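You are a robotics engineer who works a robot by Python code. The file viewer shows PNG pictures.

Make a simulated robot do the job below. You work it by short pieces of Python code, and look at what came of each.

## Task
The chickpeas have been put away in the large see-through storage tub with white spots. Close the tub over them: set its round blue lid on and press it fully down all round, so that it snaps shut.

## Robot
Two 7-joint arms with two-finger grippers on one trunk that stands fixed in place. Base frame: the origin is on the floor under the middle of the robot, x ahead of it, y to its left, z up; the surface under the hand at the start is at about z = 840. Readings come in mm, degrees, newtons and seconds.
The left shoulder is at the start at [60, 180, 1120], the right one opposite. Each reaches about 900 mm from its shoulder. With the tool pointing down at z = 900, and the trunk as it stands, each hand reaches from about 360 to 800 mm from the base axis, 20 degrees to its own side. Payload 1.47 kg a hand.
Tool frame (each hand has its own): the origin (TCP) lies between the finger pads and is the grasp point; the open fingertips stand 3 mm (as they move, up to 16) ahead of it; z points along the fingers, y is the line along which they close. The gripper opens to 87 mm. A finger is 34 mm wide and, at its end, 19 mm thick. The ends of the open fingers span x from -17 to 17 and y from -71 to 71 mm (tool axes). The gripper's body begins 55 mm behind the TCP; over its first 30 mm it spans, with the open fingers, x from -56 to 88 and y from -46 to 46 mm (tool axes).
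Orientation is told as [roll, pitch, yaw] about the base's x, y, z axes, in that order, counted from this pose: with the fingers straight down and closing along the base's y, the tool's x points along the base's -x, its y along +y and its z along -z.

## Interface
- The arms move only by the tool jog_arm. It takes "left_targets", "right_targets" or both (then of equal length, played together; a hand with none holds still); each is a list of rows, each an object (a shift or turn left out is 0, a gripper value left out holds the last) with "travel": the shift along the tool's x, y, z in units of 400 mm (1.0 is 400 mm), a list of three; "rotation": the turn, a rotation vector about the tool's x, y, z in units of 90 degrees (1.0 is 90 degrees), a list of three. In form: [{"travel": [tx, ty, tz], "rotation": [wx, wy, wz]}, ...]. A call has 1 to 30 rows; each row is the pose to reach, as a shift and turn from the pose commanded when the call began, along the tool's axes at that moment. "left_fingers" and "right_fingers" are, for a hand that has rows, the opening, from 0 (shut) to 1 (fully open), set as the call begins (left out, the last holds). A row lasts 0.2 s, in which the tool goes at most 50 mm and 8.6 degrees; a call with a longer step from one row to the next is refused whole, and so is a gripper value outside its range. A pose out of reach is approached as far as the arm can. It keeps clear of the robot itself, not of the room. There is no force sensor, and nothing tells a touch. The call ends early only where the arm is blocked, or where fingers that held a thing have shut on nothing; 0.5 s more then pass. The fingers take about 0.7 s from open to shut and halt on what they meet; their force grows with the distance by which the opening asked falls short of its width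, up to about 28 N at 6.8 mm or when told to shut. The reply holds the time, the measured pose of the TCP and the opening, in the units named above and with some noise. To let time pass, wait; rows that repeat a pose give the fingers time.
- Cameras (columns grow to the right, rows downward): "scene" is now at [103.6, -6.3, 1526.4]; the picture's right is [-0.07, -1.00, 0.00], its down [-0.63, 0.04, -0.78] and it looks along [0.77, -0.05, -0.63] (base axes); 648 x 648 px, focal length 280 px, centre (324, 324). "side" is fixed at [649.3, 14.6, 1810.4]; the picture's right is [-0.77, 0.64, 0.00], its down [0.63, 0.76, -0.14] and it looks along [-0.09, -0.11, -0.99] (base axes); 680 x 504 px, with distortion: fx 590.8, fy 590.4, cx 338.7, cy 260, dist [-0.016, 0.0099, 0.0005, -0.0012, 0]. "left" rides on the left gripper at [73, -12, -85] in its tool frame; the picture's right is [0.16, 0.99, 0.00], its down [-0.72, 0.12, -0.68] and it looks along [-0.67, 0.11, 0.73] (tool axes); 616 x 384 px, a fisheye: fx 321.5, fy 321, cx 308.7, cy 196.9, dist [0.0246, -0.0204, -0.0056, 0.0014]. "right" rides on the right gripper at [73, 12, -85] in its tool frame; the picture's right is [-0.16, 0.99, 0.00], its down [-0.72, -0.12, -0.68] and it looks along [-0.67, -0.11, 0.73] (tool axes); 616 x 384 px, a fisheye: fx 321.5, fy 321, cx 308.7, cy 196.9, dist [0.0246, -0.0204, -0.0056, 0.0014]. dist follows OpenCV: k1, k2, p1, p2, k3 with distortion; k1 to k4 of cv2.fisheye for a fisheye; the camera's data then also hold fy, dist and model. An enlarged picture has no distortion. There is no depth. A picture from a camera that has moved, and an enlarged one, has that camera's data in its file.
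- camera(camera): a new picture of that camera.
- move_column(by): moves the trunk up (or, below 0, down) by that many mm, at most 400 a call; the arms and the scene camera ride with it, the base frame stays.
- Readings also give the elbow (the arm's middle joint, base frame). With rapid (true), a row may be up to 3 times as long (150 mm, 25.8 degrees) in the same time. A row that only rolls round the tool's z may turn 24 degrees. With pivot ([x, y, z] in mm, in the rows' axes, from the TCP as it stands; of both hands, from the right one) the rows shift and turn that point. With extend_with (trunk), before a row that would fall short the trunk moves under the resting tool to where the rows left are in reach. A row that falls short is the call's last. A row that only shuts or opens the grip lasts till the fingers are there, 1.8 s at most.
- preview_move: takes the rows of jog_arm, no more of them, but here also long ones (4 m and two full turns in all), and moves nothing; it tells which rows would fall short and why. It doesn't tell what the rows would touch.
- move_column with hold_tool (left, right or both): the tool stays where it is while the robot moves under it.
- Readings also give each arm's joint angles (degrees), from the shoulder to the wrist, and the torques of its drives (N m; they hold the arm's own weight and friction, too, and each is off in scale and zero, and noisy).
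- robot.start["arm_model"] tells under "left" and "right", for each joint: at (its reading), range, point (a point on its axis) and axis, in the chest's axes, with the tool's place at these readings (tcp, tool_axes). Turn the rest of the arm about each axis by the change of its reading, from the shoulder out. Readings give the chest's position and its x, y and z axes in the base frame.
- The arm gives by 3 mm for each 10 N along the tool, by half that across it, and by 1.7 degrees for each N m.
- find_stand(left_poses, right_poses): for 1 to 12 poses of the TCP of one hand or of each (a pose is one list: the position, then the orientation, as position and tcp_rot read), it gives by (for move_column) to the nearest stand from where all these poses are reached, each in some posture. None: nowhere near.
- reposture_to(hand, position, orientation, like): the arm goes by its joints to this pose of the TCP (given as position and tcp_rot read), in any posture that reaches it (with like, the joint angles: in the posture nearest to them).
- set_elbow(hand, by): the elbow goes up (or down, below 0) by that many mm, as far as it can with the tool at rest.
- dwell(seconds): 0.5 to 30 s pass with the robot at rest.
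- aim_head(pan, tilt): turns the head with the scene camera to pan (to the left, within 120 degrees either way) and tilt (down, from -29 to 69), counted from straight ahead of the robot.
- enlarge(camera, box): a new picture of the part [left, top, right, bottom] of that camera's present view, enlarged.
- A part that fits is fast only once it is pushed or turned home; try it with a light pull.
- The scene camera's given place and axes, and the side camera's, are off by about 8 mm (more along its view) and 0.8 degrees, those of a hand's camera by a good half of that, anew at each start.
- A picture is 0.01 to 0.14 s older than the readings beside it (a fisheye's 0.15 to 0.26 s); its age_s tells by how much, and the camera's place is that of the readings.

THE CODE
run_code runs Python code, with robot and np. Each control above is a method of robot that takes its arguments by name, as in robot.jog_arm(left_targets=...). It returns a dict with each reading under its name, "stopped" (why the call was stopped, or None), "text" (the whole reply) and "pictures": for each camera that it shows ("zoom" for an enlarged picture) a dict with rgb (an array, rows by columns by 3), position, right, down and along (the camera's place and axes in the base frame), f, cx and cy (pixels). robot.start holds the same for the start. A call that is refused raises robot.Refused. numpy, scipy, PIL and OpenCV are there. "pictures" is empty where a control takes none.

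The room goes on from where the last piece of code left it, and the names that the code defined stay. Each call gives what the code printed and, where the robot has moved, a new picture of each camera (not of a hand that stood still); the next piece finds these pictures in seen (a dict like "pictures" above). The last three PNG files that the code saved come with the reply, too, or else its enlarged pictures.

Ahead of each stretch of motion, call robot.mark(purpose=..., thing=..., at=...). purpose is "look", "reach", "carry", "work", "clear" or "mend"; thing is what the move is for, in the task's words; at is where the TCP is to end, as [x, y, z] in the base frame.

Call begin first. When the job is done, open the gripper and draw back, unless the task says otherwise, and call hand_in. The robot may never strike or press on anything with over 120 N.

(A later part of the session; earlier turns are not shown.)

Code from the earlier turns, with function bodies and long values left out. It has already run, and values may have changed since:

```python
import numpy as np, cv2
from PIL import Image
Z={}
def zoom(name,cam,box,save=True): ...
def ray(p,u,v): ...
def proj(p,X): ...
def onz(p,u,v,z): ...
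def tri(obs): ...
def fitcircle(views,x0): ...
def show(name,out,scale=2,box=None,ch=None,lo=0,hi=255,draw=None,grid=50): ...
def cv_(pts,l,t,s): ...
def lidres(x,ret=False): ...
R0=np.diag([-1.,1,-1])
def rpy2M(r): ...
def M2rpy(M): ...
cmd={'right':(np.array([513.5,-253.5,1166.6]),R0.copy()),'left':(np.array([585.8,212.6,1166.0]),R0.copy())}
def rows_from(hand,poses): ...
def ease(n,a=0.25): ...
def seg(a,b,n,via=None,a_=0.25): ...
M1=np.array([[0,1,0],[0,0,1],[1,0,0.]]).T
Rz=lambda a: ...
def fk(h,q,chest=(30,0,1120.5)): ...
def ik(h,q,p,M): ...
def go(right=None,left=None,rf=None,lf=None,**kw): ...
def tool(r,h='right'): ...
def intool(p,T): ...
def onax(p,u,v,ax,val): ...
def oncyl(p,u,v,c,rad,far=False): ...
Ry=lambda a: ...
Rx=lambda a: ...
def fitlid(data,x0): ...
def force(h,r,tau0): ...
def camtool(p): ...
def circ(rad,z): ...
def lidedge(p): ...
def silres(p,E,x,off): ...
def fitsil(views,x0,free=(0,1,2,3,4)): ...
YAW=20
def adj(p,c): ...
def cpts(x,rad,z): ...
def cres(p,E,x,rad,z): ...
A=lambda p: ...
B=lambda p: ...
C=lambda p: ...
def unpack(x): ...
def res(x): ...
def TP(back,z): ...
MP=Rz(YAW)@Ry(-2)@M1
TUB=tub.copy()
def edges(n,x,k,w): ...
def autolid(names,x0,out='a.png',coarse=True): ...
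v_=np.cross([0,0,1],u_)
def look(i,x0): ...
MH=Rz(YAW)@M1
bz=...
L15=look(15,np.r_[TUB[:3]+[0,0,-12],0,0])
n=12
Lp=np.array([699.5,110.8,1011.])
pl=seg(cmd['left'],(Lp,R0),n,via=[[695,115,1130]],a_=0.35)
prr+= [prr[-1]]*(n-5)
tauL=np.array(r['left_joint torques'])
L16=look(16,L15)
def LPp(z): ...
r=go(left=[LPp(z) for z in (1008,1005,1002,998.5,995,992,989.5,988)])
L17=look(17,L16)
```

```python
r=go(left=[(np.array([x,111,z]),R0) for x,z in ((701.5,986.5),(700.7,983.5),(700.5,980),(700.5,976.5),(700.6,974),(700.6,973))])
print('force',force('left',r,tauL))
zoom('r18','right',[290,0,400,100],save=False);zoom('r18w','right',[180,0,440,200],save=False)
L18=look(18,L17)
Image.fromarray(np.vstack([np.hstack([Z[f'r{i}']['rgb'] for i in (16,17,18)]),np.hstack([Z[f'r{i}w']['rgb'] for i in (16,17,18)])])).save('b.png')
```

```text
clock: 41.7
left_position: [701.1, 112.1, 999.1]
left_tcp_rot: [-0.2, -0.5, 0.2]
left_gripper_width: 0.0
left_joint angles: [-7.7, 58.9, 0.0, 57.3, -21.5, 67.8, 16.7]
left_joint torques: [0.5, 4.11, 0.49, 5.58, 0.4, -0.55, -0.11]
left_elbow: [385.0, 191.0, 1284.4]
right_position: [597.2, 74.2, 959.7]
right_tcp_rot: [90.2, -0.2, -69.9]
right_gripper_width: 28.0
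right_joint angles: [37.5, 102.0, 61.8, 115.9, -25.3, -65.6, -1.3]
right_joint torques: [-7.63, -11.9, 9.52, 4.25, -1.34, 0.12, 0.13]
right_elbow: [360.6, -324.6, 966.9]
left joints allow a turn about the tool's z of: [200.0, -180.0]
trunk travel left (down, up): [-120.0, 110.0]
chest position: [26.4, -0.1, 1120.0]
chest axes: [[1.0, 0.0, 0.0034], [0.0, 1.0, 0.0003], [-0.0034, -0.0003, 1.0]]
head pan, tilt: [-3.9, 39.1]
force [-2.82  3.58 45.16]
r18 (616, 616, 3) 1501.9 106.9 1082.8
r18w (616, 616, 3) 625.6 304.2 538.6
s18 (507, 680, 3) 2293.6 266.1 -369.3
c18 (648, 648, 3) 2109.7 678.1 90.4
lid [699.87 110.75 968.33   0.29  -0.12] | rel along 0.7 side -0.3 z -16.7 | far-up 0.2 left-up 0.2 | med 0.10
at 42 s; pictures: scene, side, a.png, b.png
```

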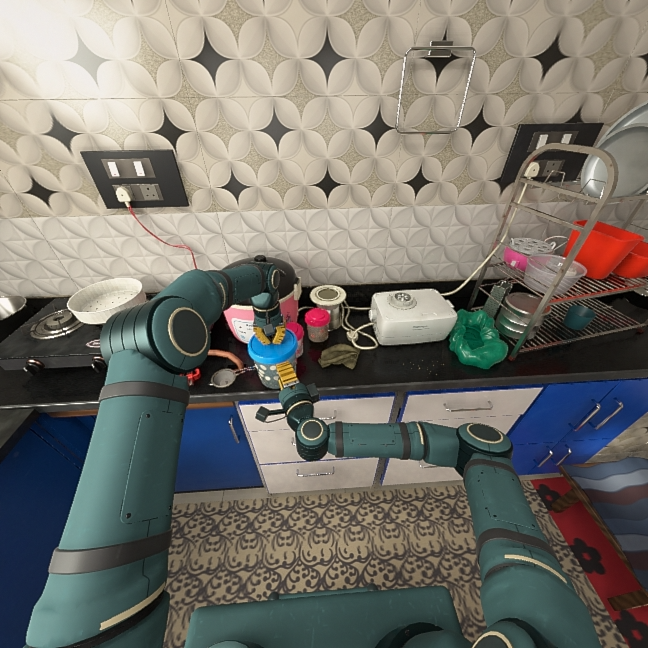

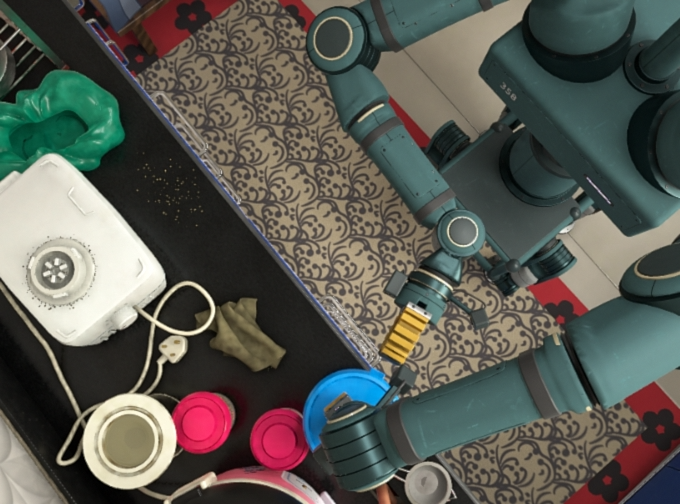

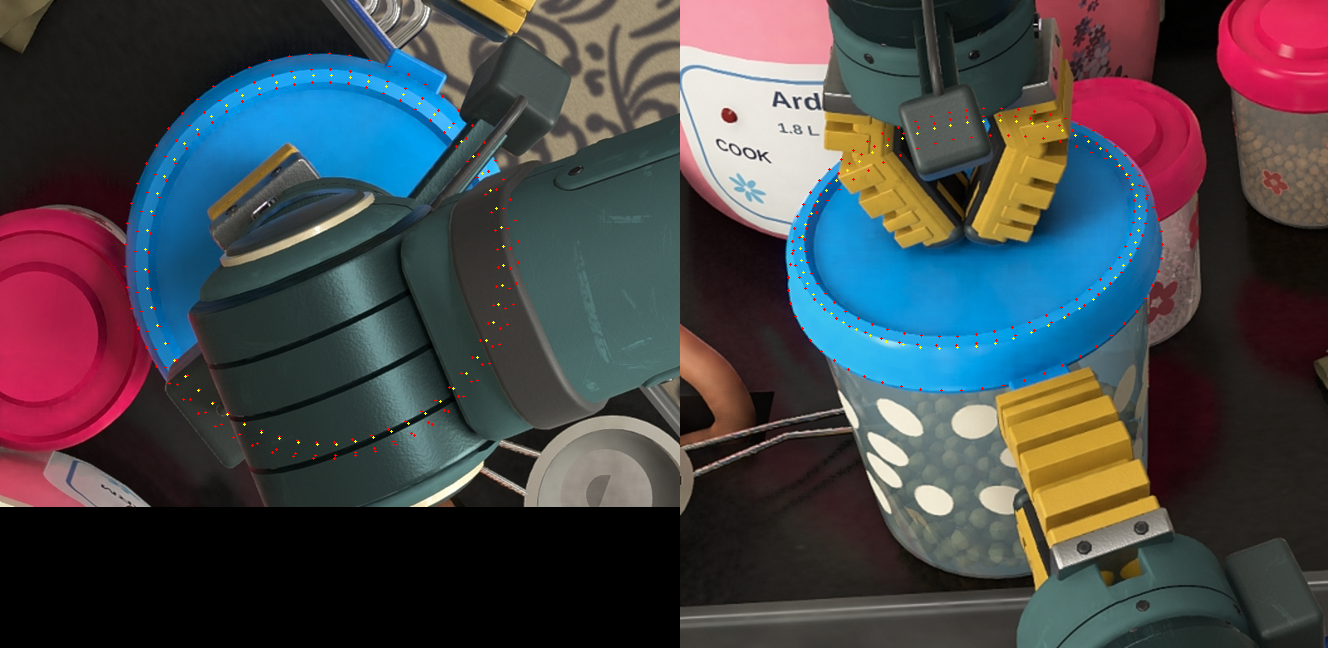

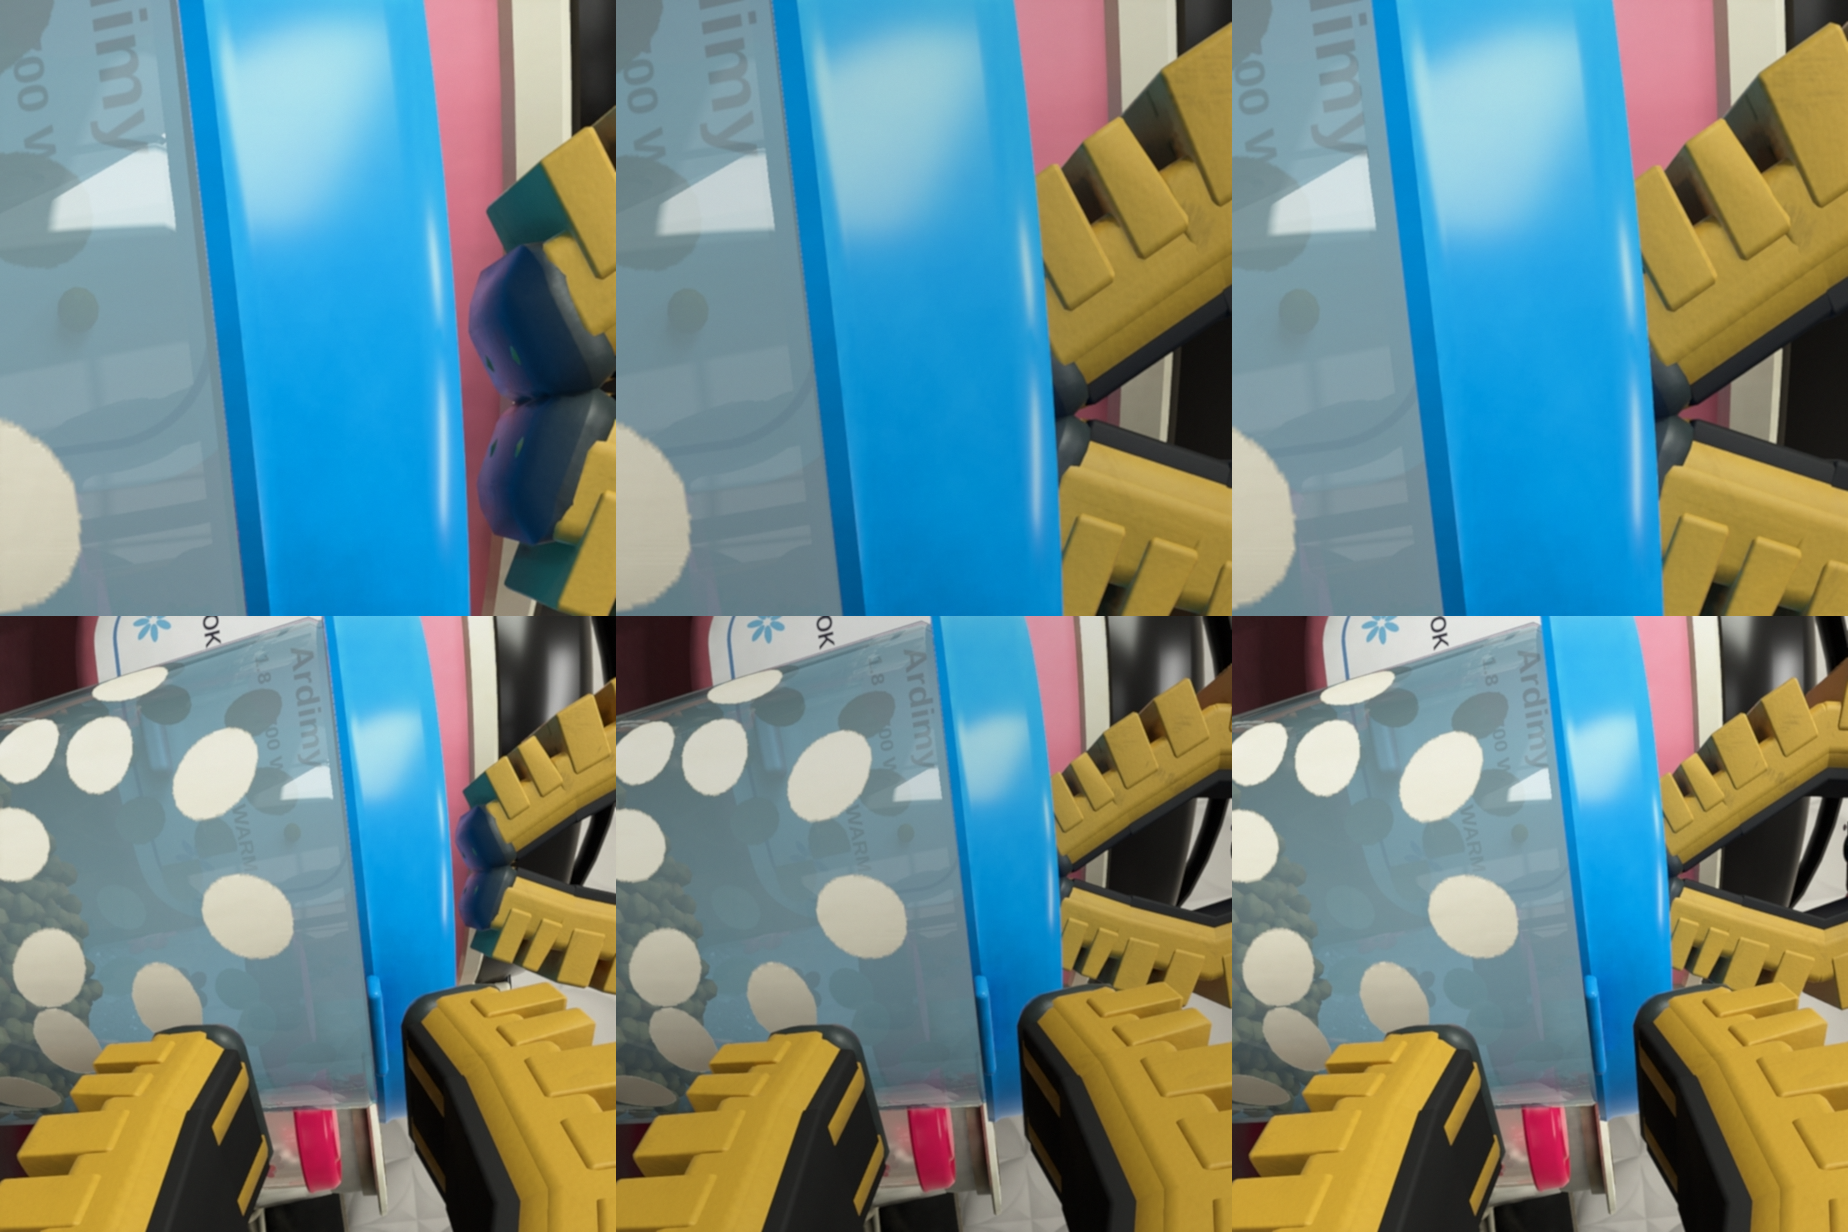

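```python
r=go(left=seg(cmd['left'],([699.5,111,1010],R0),6,a_=0.4))
print('force',force('left',r,tauL))
zoom('r19','right',[290,0,400,100],save=False);zoom('r19w','right',[180,0,440,200],save=False)
L19=look(19,L18)
Image.fromarray(np.vstack([np.hstack([Z[f'r{i}']['rgb'] for i in (16,18,19)]),np.hstack([Z[f'r{i}w']['rgb'] for i in (16,18,19)])])).save('b.png')
def gap(n):
    im=Z[n]['rgb'].astype(float);row=im[510:530].mean(0)
    sp=np.where(row[:150,0]>165)[0].max();b=np.where(row[:,2]-row[:,0]>110)[0];return sp,b.min(),b.min()-sp
print([gap(f'r{i}') for i in (16,17,18,19)])
```

```text
clock: 43.2
left_position: [699.7, 110.7, 1009.5]
left_tcp_rot: [0.0, 0.1, 0.1]
left_gripper_width: 0.0
left_joint angles: [-8.3, 57.4, 0.0, 58.0, -21.2, 69.1, 16.8]
left_joint torques: [-8.28, -23.78, 3.99, -7.22, 0.01, 0.19, -0.06]
left_elbow: [383.1, 190.8, 1289.5]
right_position: [599.1, 74.3, 958.7]
right_tcp_rot: [90.0, -0.1, -70.0]
right_gripper_width: 28.0
right_joint angles: [37.5, 101.9, 61.9, 115.9, -25.2, -65.6, -1.3]
right_joint torques: [-7.3, -11.7, 9.41, 4.12, -1.39, 0.17, 0.13]
right_elbow: [358.6, -325.2, 970.1]
left joints allow a turn about the tool's z of: [200.0, -180.0]
trunk travel left (down, up): [-120.0, 110.0]
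chest position: [30.3, -1.5, 1120.3]
chest axes: [[1.0, 0.0, -0.0001], [0.0, 1.0, -0.0001], [0.0001, 0.0001, 1.0]]
head pan, tilt: [-3.9, 39.1]
force [ 0.69  0.86 -0.48]
r19 (616, 616, 3) 1501.9 106.9 1082.8
r19w (616, 616, 3) 625.6 304.2 538.6
s19 (507, 680, 3) 2293.6 266.1 -369.3
c19 (648, 648, 3) 2109.7 678.1 90.4
lid [699.87 110.77 968.53   0.25  -0.07] | rel along 0.7 side -0.3 z -16.5 | far-up 0.1 left-up 0.2 | med 0.10
[(np.int64(79), np.int64(237), np.int64(158)), (np.int64(72), np.int64(217), np.int64(145)), (np.int64(61), np.int64(201), np.int64(140)), (np.int64(71), np.int64(216), np.int64(145))]
at 43 s; pictures: scene, left, side, a.png, b.png
```

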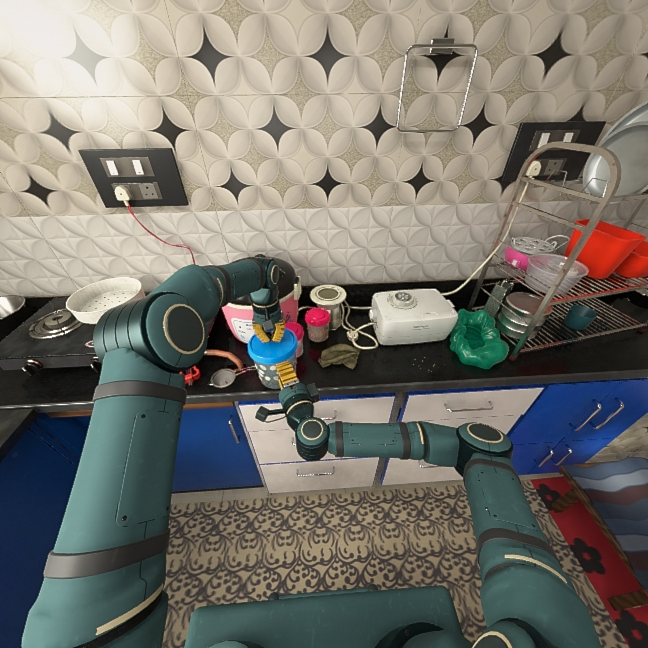

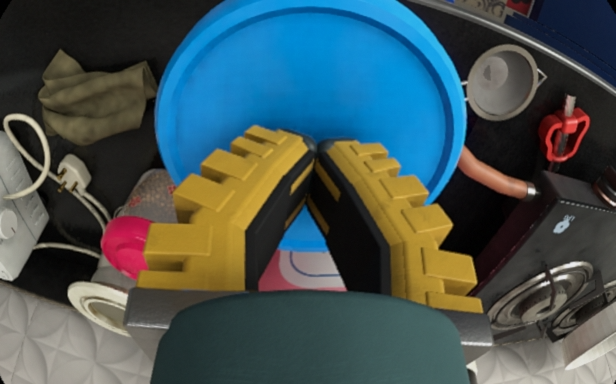

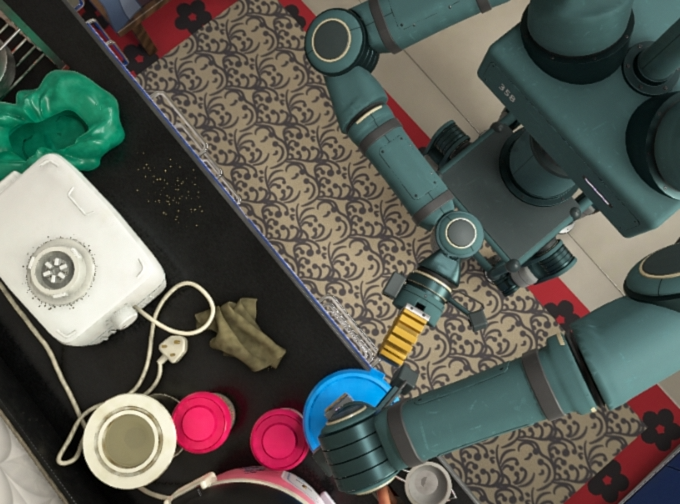

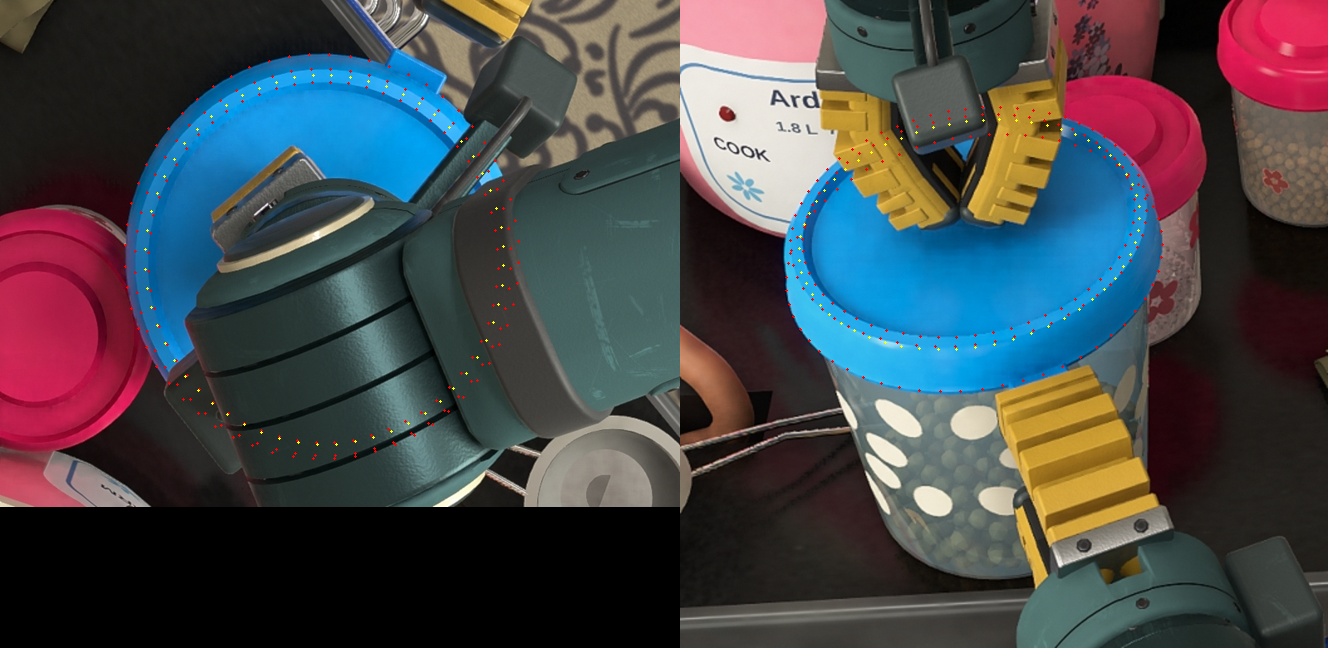

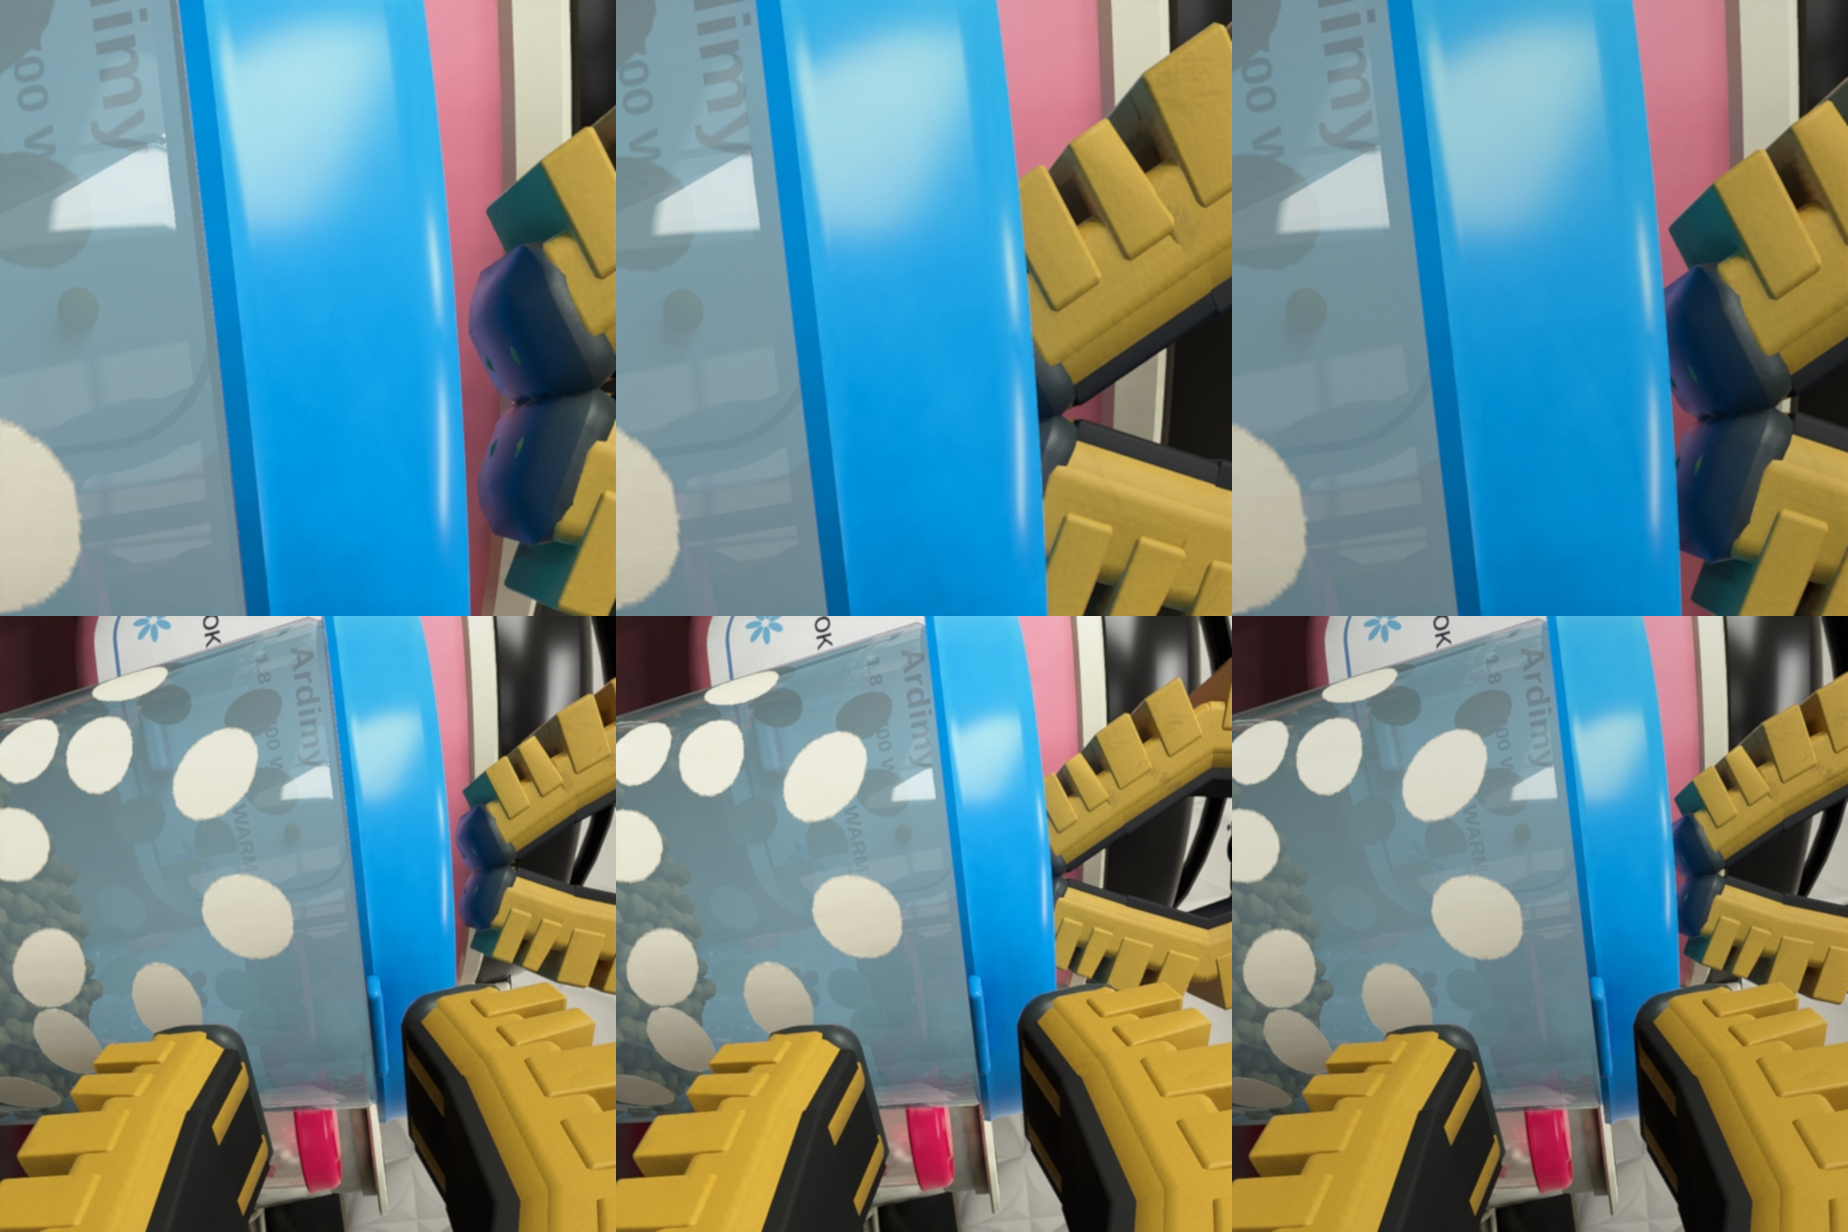

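```python
robot.mark(purpose='work',thing='round blue lid',at=TP(10,941).tolist())
ps=seg(cmd['right'],(TP(10,933),MH),7,via=[TP(30,931)],a_=0.4)
r=go(right=ps)
zoom('r20','right',[250,0,470,130],save=False);L20=look(20,L19)
r=go(right=[(TP(10,z),MH) for z in (935,937.5,939.7,941)])
zoom('r21','right',[250,0,470,130],save=False);L21=look(21,L20)
Image.fromarray(np.hstack([Z[f'r{i}']['rgb'] for i in (20,21)])).save('b.png')
Image.fromarray(np.hstack([Z[f'c{i}']['rgb'] for i in (20,21)])).save('c.png')
```

```text
clock: 45.0
left_position: [699.6, 110.4, 1009.5]
left_tcp_rot: [0.0, 0.1, 0.1]
left_gripper_width: 0.0
left_joint angles: [-8.3, 57.5, -0.1, 58.0, -21.2, 69.1, 16.8]
left_joint torques: [-7.55, -23.47, 3.81, -7.39, 0.01, 0.17, -0.1]
left_elbow: [383.1, 190.8, 1289.5]
right_position: [623.6, 83.1, 934.4]
right_tcp_rot: [90.0, -0.1, -70.0]
right_gripper_width: 28.0
right_joint angles: [34.3, 101.4, 59.0, 108.9, -27.4, -63.3, 5.0]
right_joint torques: [-7.86, -12.62, 9.71, 3.69, -1.35, 0.07, 0.16]
right_elbow: [370.3, -312.9, 975.3]
right joints allow a turn about the tool's z of: [180.0, -280.0]
trunk travel left (down, up): [-120.0, 110.0]
chest position: [30.2, -1.6, 1120.6]
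chest axes: [[1.0, 0.0, 0.0], [0.0, 1.0, 0.0], [0.0, 0.0, 1.0]]
head pan, tilt: [-3.9, 39.1]
r20 (616, 616, 3) 728.0 153.0 668.4
s20 (507, 680, 3) 2293.6 266.1 -369.3
c20 (648, 648, 3) 2109.7 678.1 90.4
lid [699.87 110.76 968.51   0.23  -0.08] | rel along 0.7 side -0.3 z -16.5 | far-up 0.2 left-up 0.2 | med 0.10
clock: 46.1
left_position: [699.6, 110.3, 1009.5]
left_tcp_rot: [0.0, 0.1, 0.1]
left_gripper_width: 0.0
left_joint angles: [-8.3, 57.4, -0.1, 58.0, -21.2, 69.0, 16.8]
left_joint torques: [-7.69, -23.2, 3.7, -7.25, 0.0, 0.15, -0.12]
left_elbow: [383.1, 190.8, 1289.5]
right_position: [622.7, 82.9, 940.1]
right_tcp_rot: [89.9, -0.1, -70.0]
right_gripper_width: 28.0
right_joint angles: [34.1, 100.8, 59.5, 109.5, -26.4, -63.6, 4.5]
right_joint torques: [-8.09, -13.46, 10.28, 4.28, -1.41, -0.06, 0.07]
right_elbow: [367.2, -311.4, 978.9]
right joints allow a turn about the tool's z of: [180.0, -280.0]
trunk travel left (down, up): [-120.0, 110.0]
chest position: [30.2, -1.6, 1120.6]
chest axes: [[1.0, 0.0, 0.0], [0.0, 1.0, 0.0], [0.0, 0.0, 1.0]]
head pan, tilt: [-3.9, 39.1]
r21 (616, 616, 3) 728.0 153.0 668.4
s21 (507, 680, 3) 2293.6 266.1 -369.3
c21 (648, 648, 3) 2109.7 678.1 90.4
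lid [699.9  110.75 968.54   0.22  -0.07] | rel along 0.7 side -0.3 z -16.5 | far-up 0.1 left-up 0.2 | med 0.10
at 46 s; pictures: scene, right, side, a.png, b.png, c.png
```

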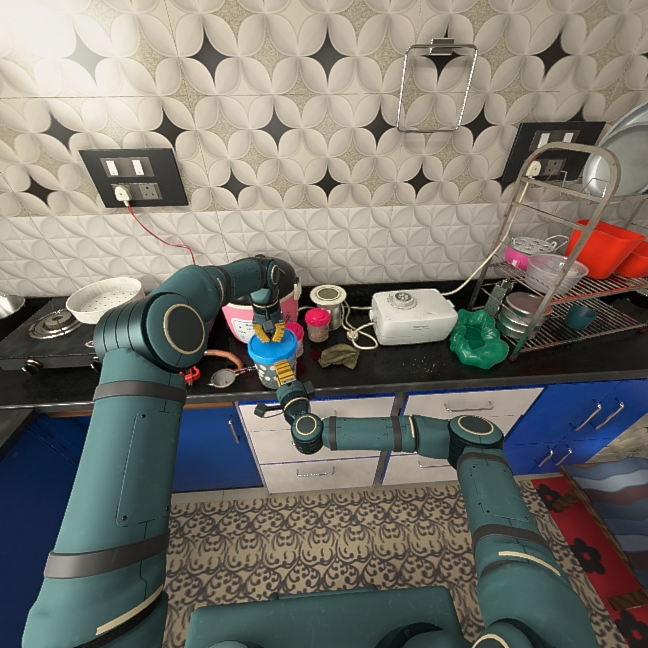

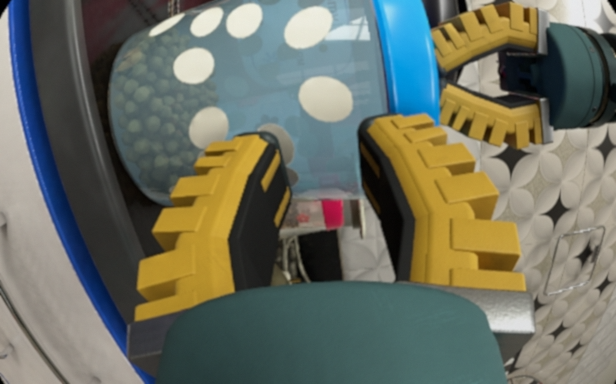

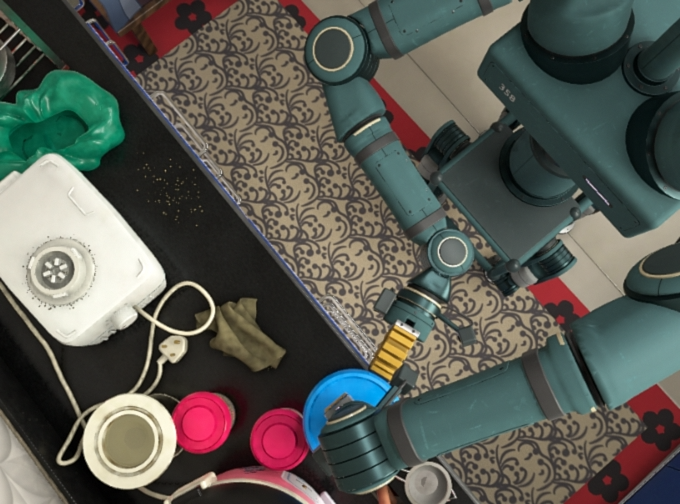

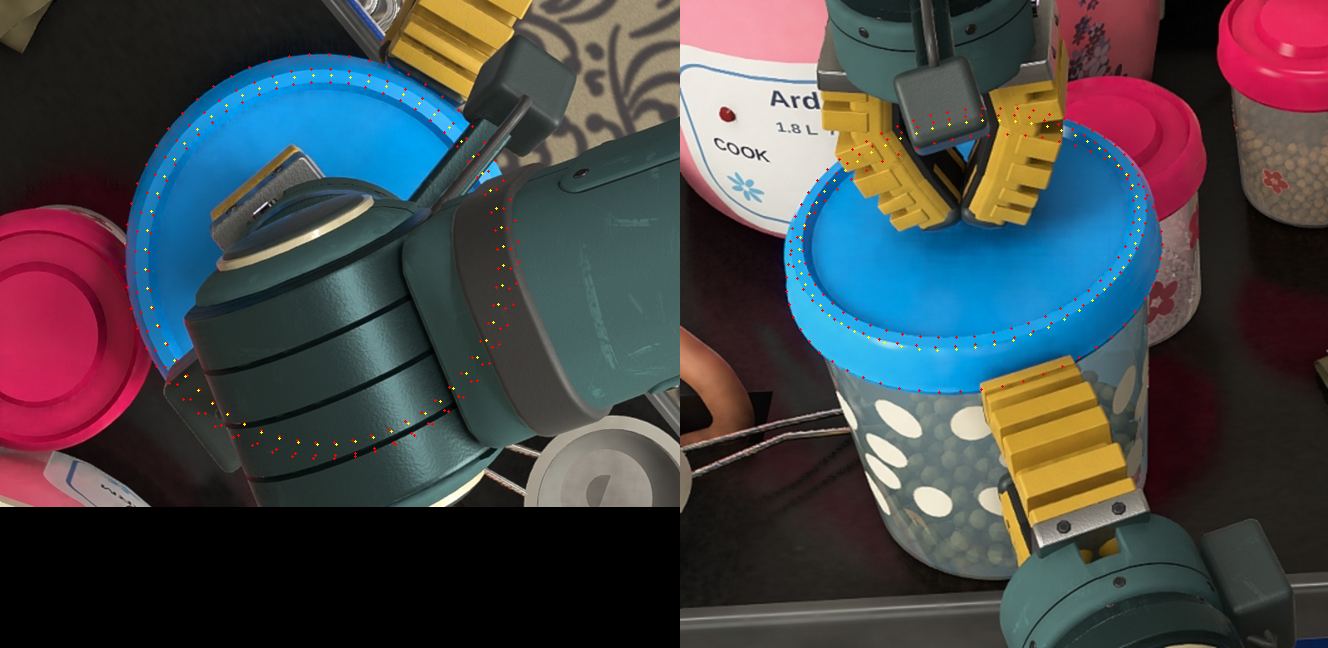

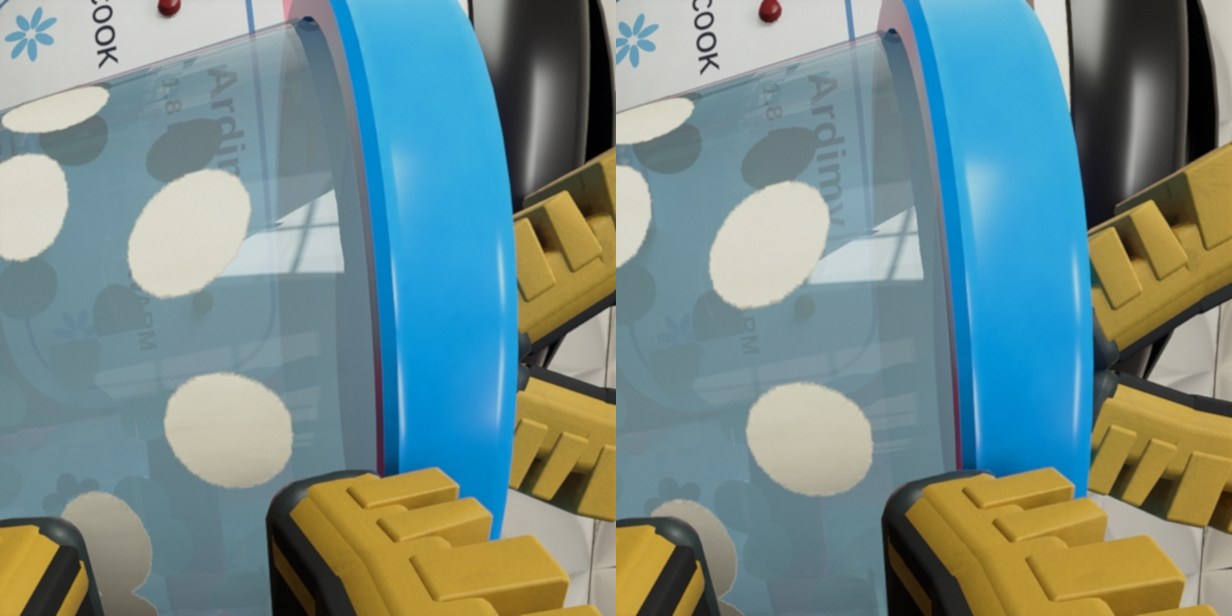

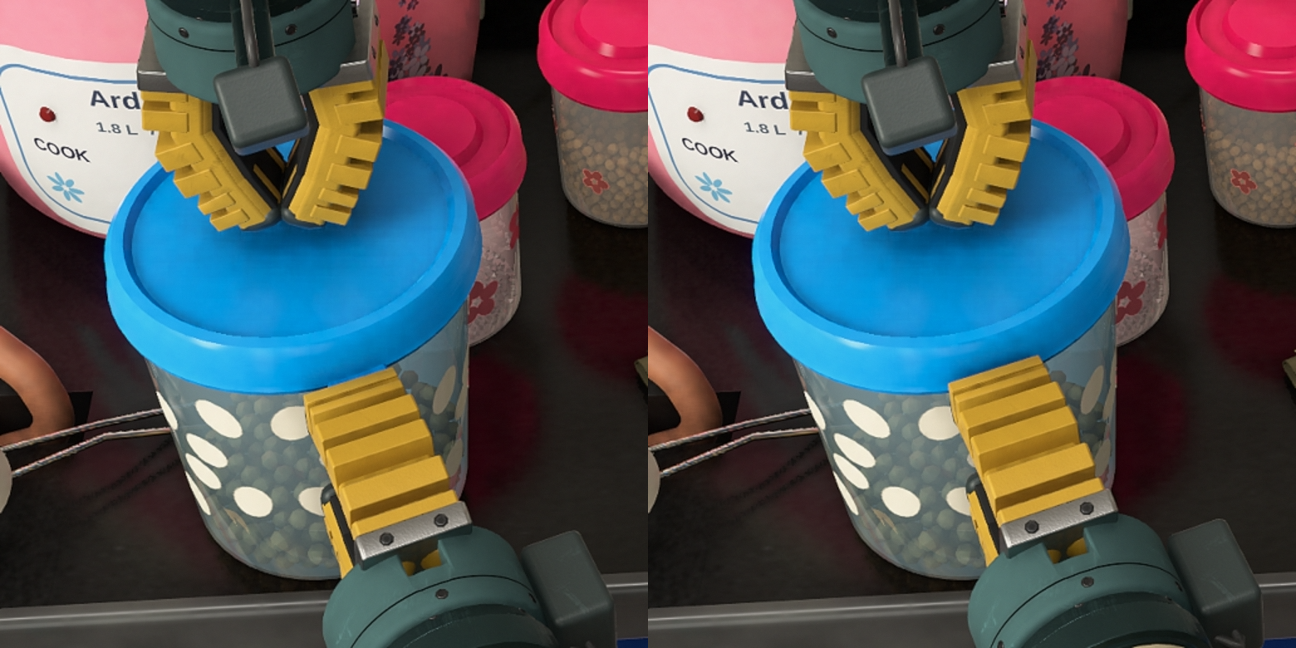

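```python
tauR=np.array([-7.86,-12.62,9.71,3.69,-1.35,0.07,0.16])
r=go(right=[(TP(b,z),MH) for b,z in ((9,942),(7.8,943.8),(7,945))])
print('force',force('right',r,tauR))
zoom('r22','right',[250,0,470,130],save=False);L22=look(22,L21)
Image.fromarray(np.hstack([Z[f'r{i}']['rgb'] for i in (21,22)])).save('b.png')
Image.fromarray(np.hstack([Z[f'c{i}']['rgb'] for i in (21,22)])).save('c.png')
from scipy import ndimage as ndi
def spots(n):
    im=Z[n]['rgb'].astype(float);m=(im.min(2)>165);m[:395]=0;m[:,:180]=0;m[:,275:]=0
    lab,k=ndi.label(m);return np.array([ndi.center_of_mass(lab==i)[::-1] for i in range(1,k+1) if (lab==i).sum()>400])
print(spots('c21'),spots('c22'))
```

```text
clock: 47.1
left_position: [699.6, 110.3, 1009.5]
left_tcp_rot: [0.0, 0.1, 0.1]
left_gripper_width: 0.0
left_joint angles: [-8.3, 57.5, -0.1, 58.0, -21.2, 69.0, 16.8]
left_joint torques: [-7.53, -23.33, 3.8, -7.25, -0.04, 0.13, -0.11]
left_elbow: [383.1, 190.8, 1289.5]
right_position: [627.0, 84.7, 945.4]
right_tcp_rot: [90.0, -0.1, -70.0]
right_gripper_width: 28.0
right_joint angles: [33.7, 100.4, 60.0, 109.4, -25.7, -63.5, 4.3]
right_joint torques: [-8.18, -13.66, 10.14, 3.46, -1.3, 0.1, 0.11]
right_elbow: [371.0, -310.5, 983.3]
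right joints allow a turn about the tool's z of: [190.0, -280.0]
trunk travel left (down, up): [-120.0, 110.0]
chest position: [30.2, -1.6, 1120.6]
chest axes: [[1.0, 0.0, 0.0], [0.0, 1.0, 0.0], [0.0, 0.0, 1.0]]
head pan, tilt: [-3.9, 39.1]
force [-2.07 -0.84 -0.5 ]
r22 (616, 616, 3) 728.0 153.0 668.4
s22 (507, 680, 3) 2293.6 266.1 -369.3
c22 (648, 648, 3) 2109.7 678.1 90.4
lid [702.58 112.42 969.68  -0.45   1.11] | rel along 3.8 side 0.3 z -15.4 | far-up -1.2 left-up -0.0 | med 0.10
[[218.35 418.68]
 [206.3  450.76]
 [203.07 472.23]
 [252.55 501.04]] [[214.74 411.37]
 [203.09 444.37]
 [200.39 466.86]
 [249.71 495.14]]
at 47 s; pictures: scene, right, side, a.png, b.png, c.png
```

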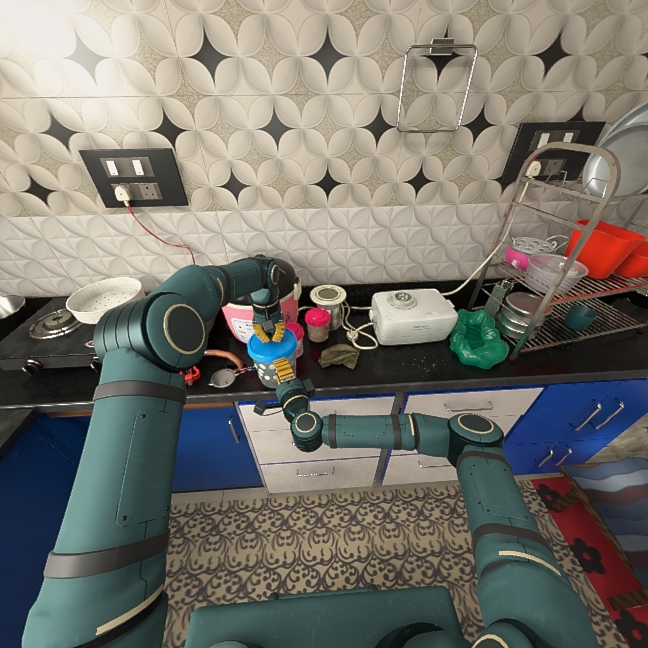

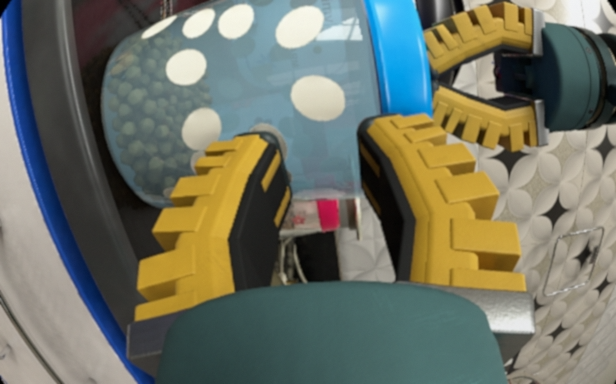

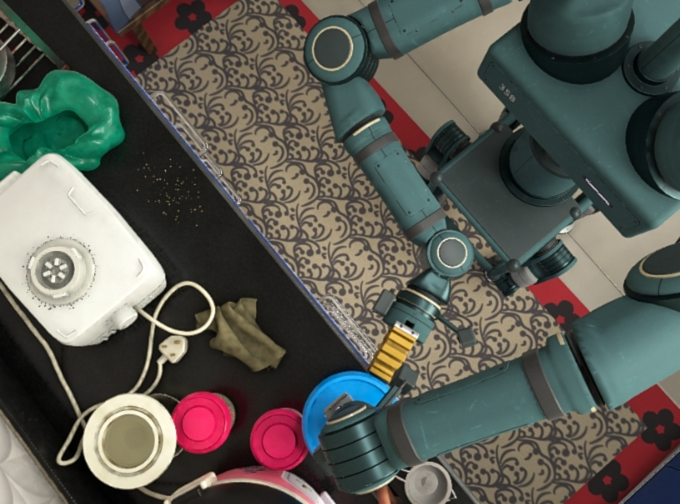

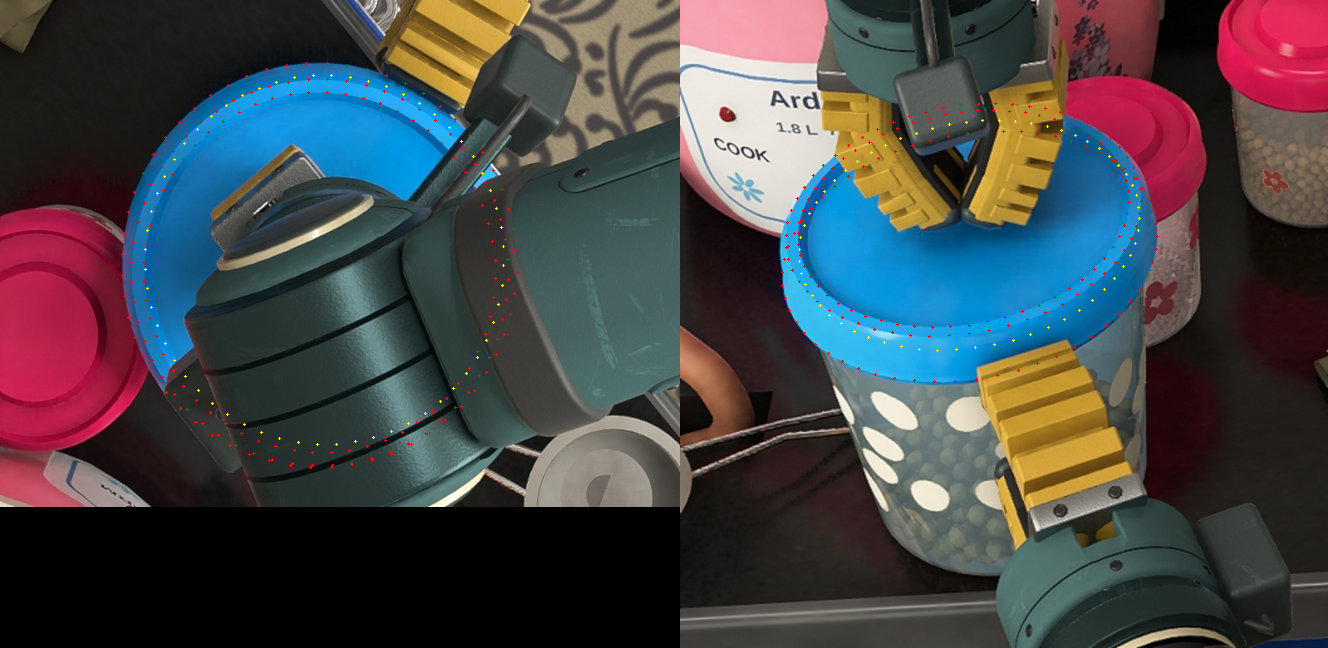

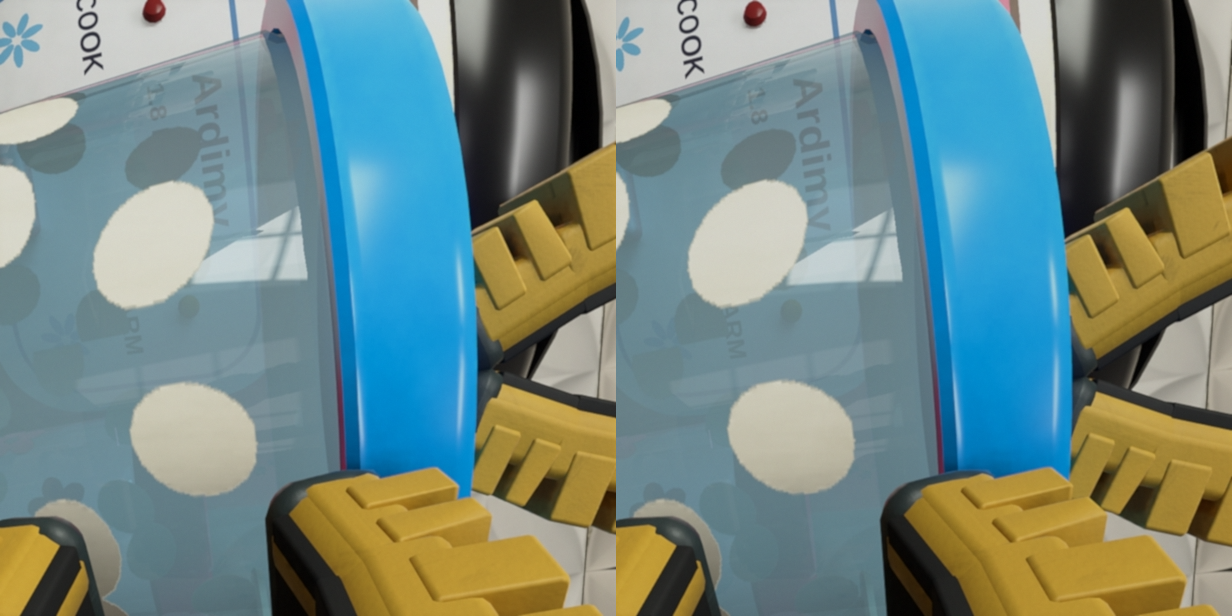

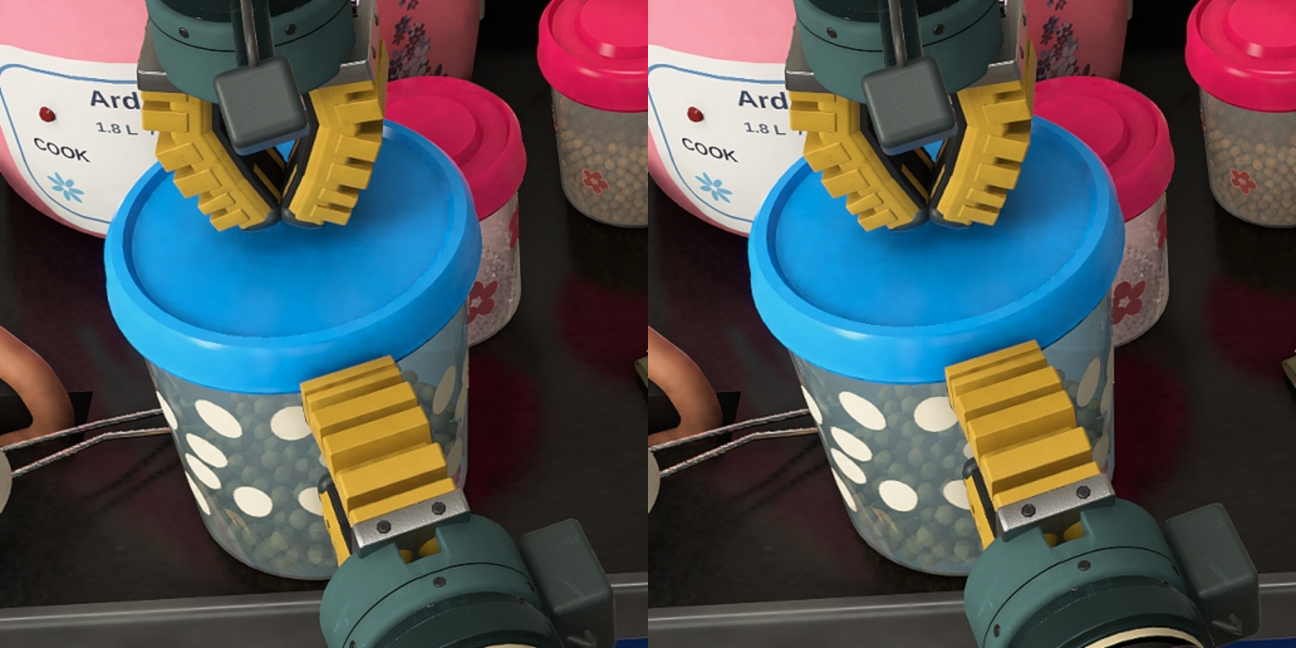

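```python
robot.mark(purpose='clear',thing='storage tub',at=[510,10,965])
prr=[(TP(b,z),MH) for b,z in ((8,943.7),(9.7,941.5),(12,939.5),(18,939),(28,940),(40,942))]
pl=[(np.array([699.5,111,z]),R0) for z in (1011,1014,1019,1026,1035,1045)]
r=go(right=prr,left=pl)
r=go(right=seg(cmd['right'],([510,10,965],MH),9),left=seg(cmd['left'],([595,205,1160],R0),9,via=[[690,120,1120]]),rf=1,lf=1)
L23=look(23,L21);print(spots('c19'),spots('c23'))
zoom('r23','right',[180,0,440,200]);
```

```text
clock: 48.8
left_position: [698.1, 110.4, 1044.4]
left_tcp_rot: [0.0, 0.1, 0.1]
left_gripper_width: 0.0
left_joint angles: [-9.3, 55.6, 0.1, 56.1, -20.8, 73.0, 16.4]
left_joint torques: [-7.34, -22.42, 3.72, -7.53, -0.05, 0.15, -0.11]
left_elbow: [377.5, 190.5, 1300.5]
right_position: [594.4, 72.5, 942.7]
right_tcp_rot: [90.0, -0.2, -70.0]
right_gripper_width: 28.0
right_joint angles: [36.7, 100.0, 57.9, 115.5, -27.1, -67.1, 3.5]
right_joint torques: [-7.83, -12.01, 9.69, 3.64, -1.37, 0.08, 0.12]
right_elbow: [363.6, -324.8, 976.0]
left joints allow a turn about the tool's z of: [200.0, -180.0]
right joints allow a turn about the tool's z of: [190.0, -280.0]
trunk travel left (down, up): [-120.0, 110.0]
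chest position: [30.3, -1.5, 1120.6]
chest axes: [[1.0, 0.0, -0.0001], [0.0, 1.0, -0.0001], [0.0001, 0.0001, 1.0]]
head pan, tilt: [-3.9, 39.1]
clock: 51.0
left_position: [596.7, 204.7, 1159.9]
left_tcp_rot: [-0.1, 0.0, 0.1]
left_gripper_width: 87.1
left_joint angles: [-6.4, 29.0, -0.7, 80.1, -20.4, 74.0, 12.0]
left_joint torques: [-5.5, -17.45, 4.04, -7.13, -0.04, 0.19, -0.12]
left_elbow: [266.6, 262.4, 1410.4]
right_position: [512.0, 10.3, 964.0]
right_tcp_rot: [90.0, -0.1, -69.7]
right_gripper_width: 87.1
right_joint angles: [48.1, 95.2, 53.9, 135.4, -29.3, -74.1, 0.2]
right_joint torques: [-6.48, -10.47, 8.21, 4.4, -1.44, 0.2, 0.14]
right_elbow: [325.4, -394.5, 984.1]
left joints allow a turn about the tool's z of: [200.0, -210.0]
right joints allow a turn about the tool's z of: [200.0, -300.0]
trunk travel left (down, up): [-120.0, 110.0]
chest position: [30.4, -0.4, 1121.3]
chest axes: [[1.0, 0.0001, -0.0001], [-0.0001, 1.0, 0.0001], [0.0001, -0.0001, 1.0]]
head pan, tilt: [-3.9, 39.1]
s23 (507, 680, 3) 2293.6 266.1 -369.3
c23 (648, 648, 3) 2109.7 678.1 90.4
lid [700.87 111.36 968.6    0.28  -0.08] | rel along 1.8 side -0.1 z -16.4 | far-up 0.2 left-up 0.2 | med 0.10
[[218.33 418.14]
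 [206.38 450.34]
 [203.04 471.61]
 [252.55 500.49]] [[217.48 418.59]
 [205.65 450.71]
 [202.26 471.87]
 [251.6  500.74]]
r23 (616, 616, 3) 625.6 304.2 538.6
at 51 s; pictures: scene, right, left, side, a.png, r23.png
```

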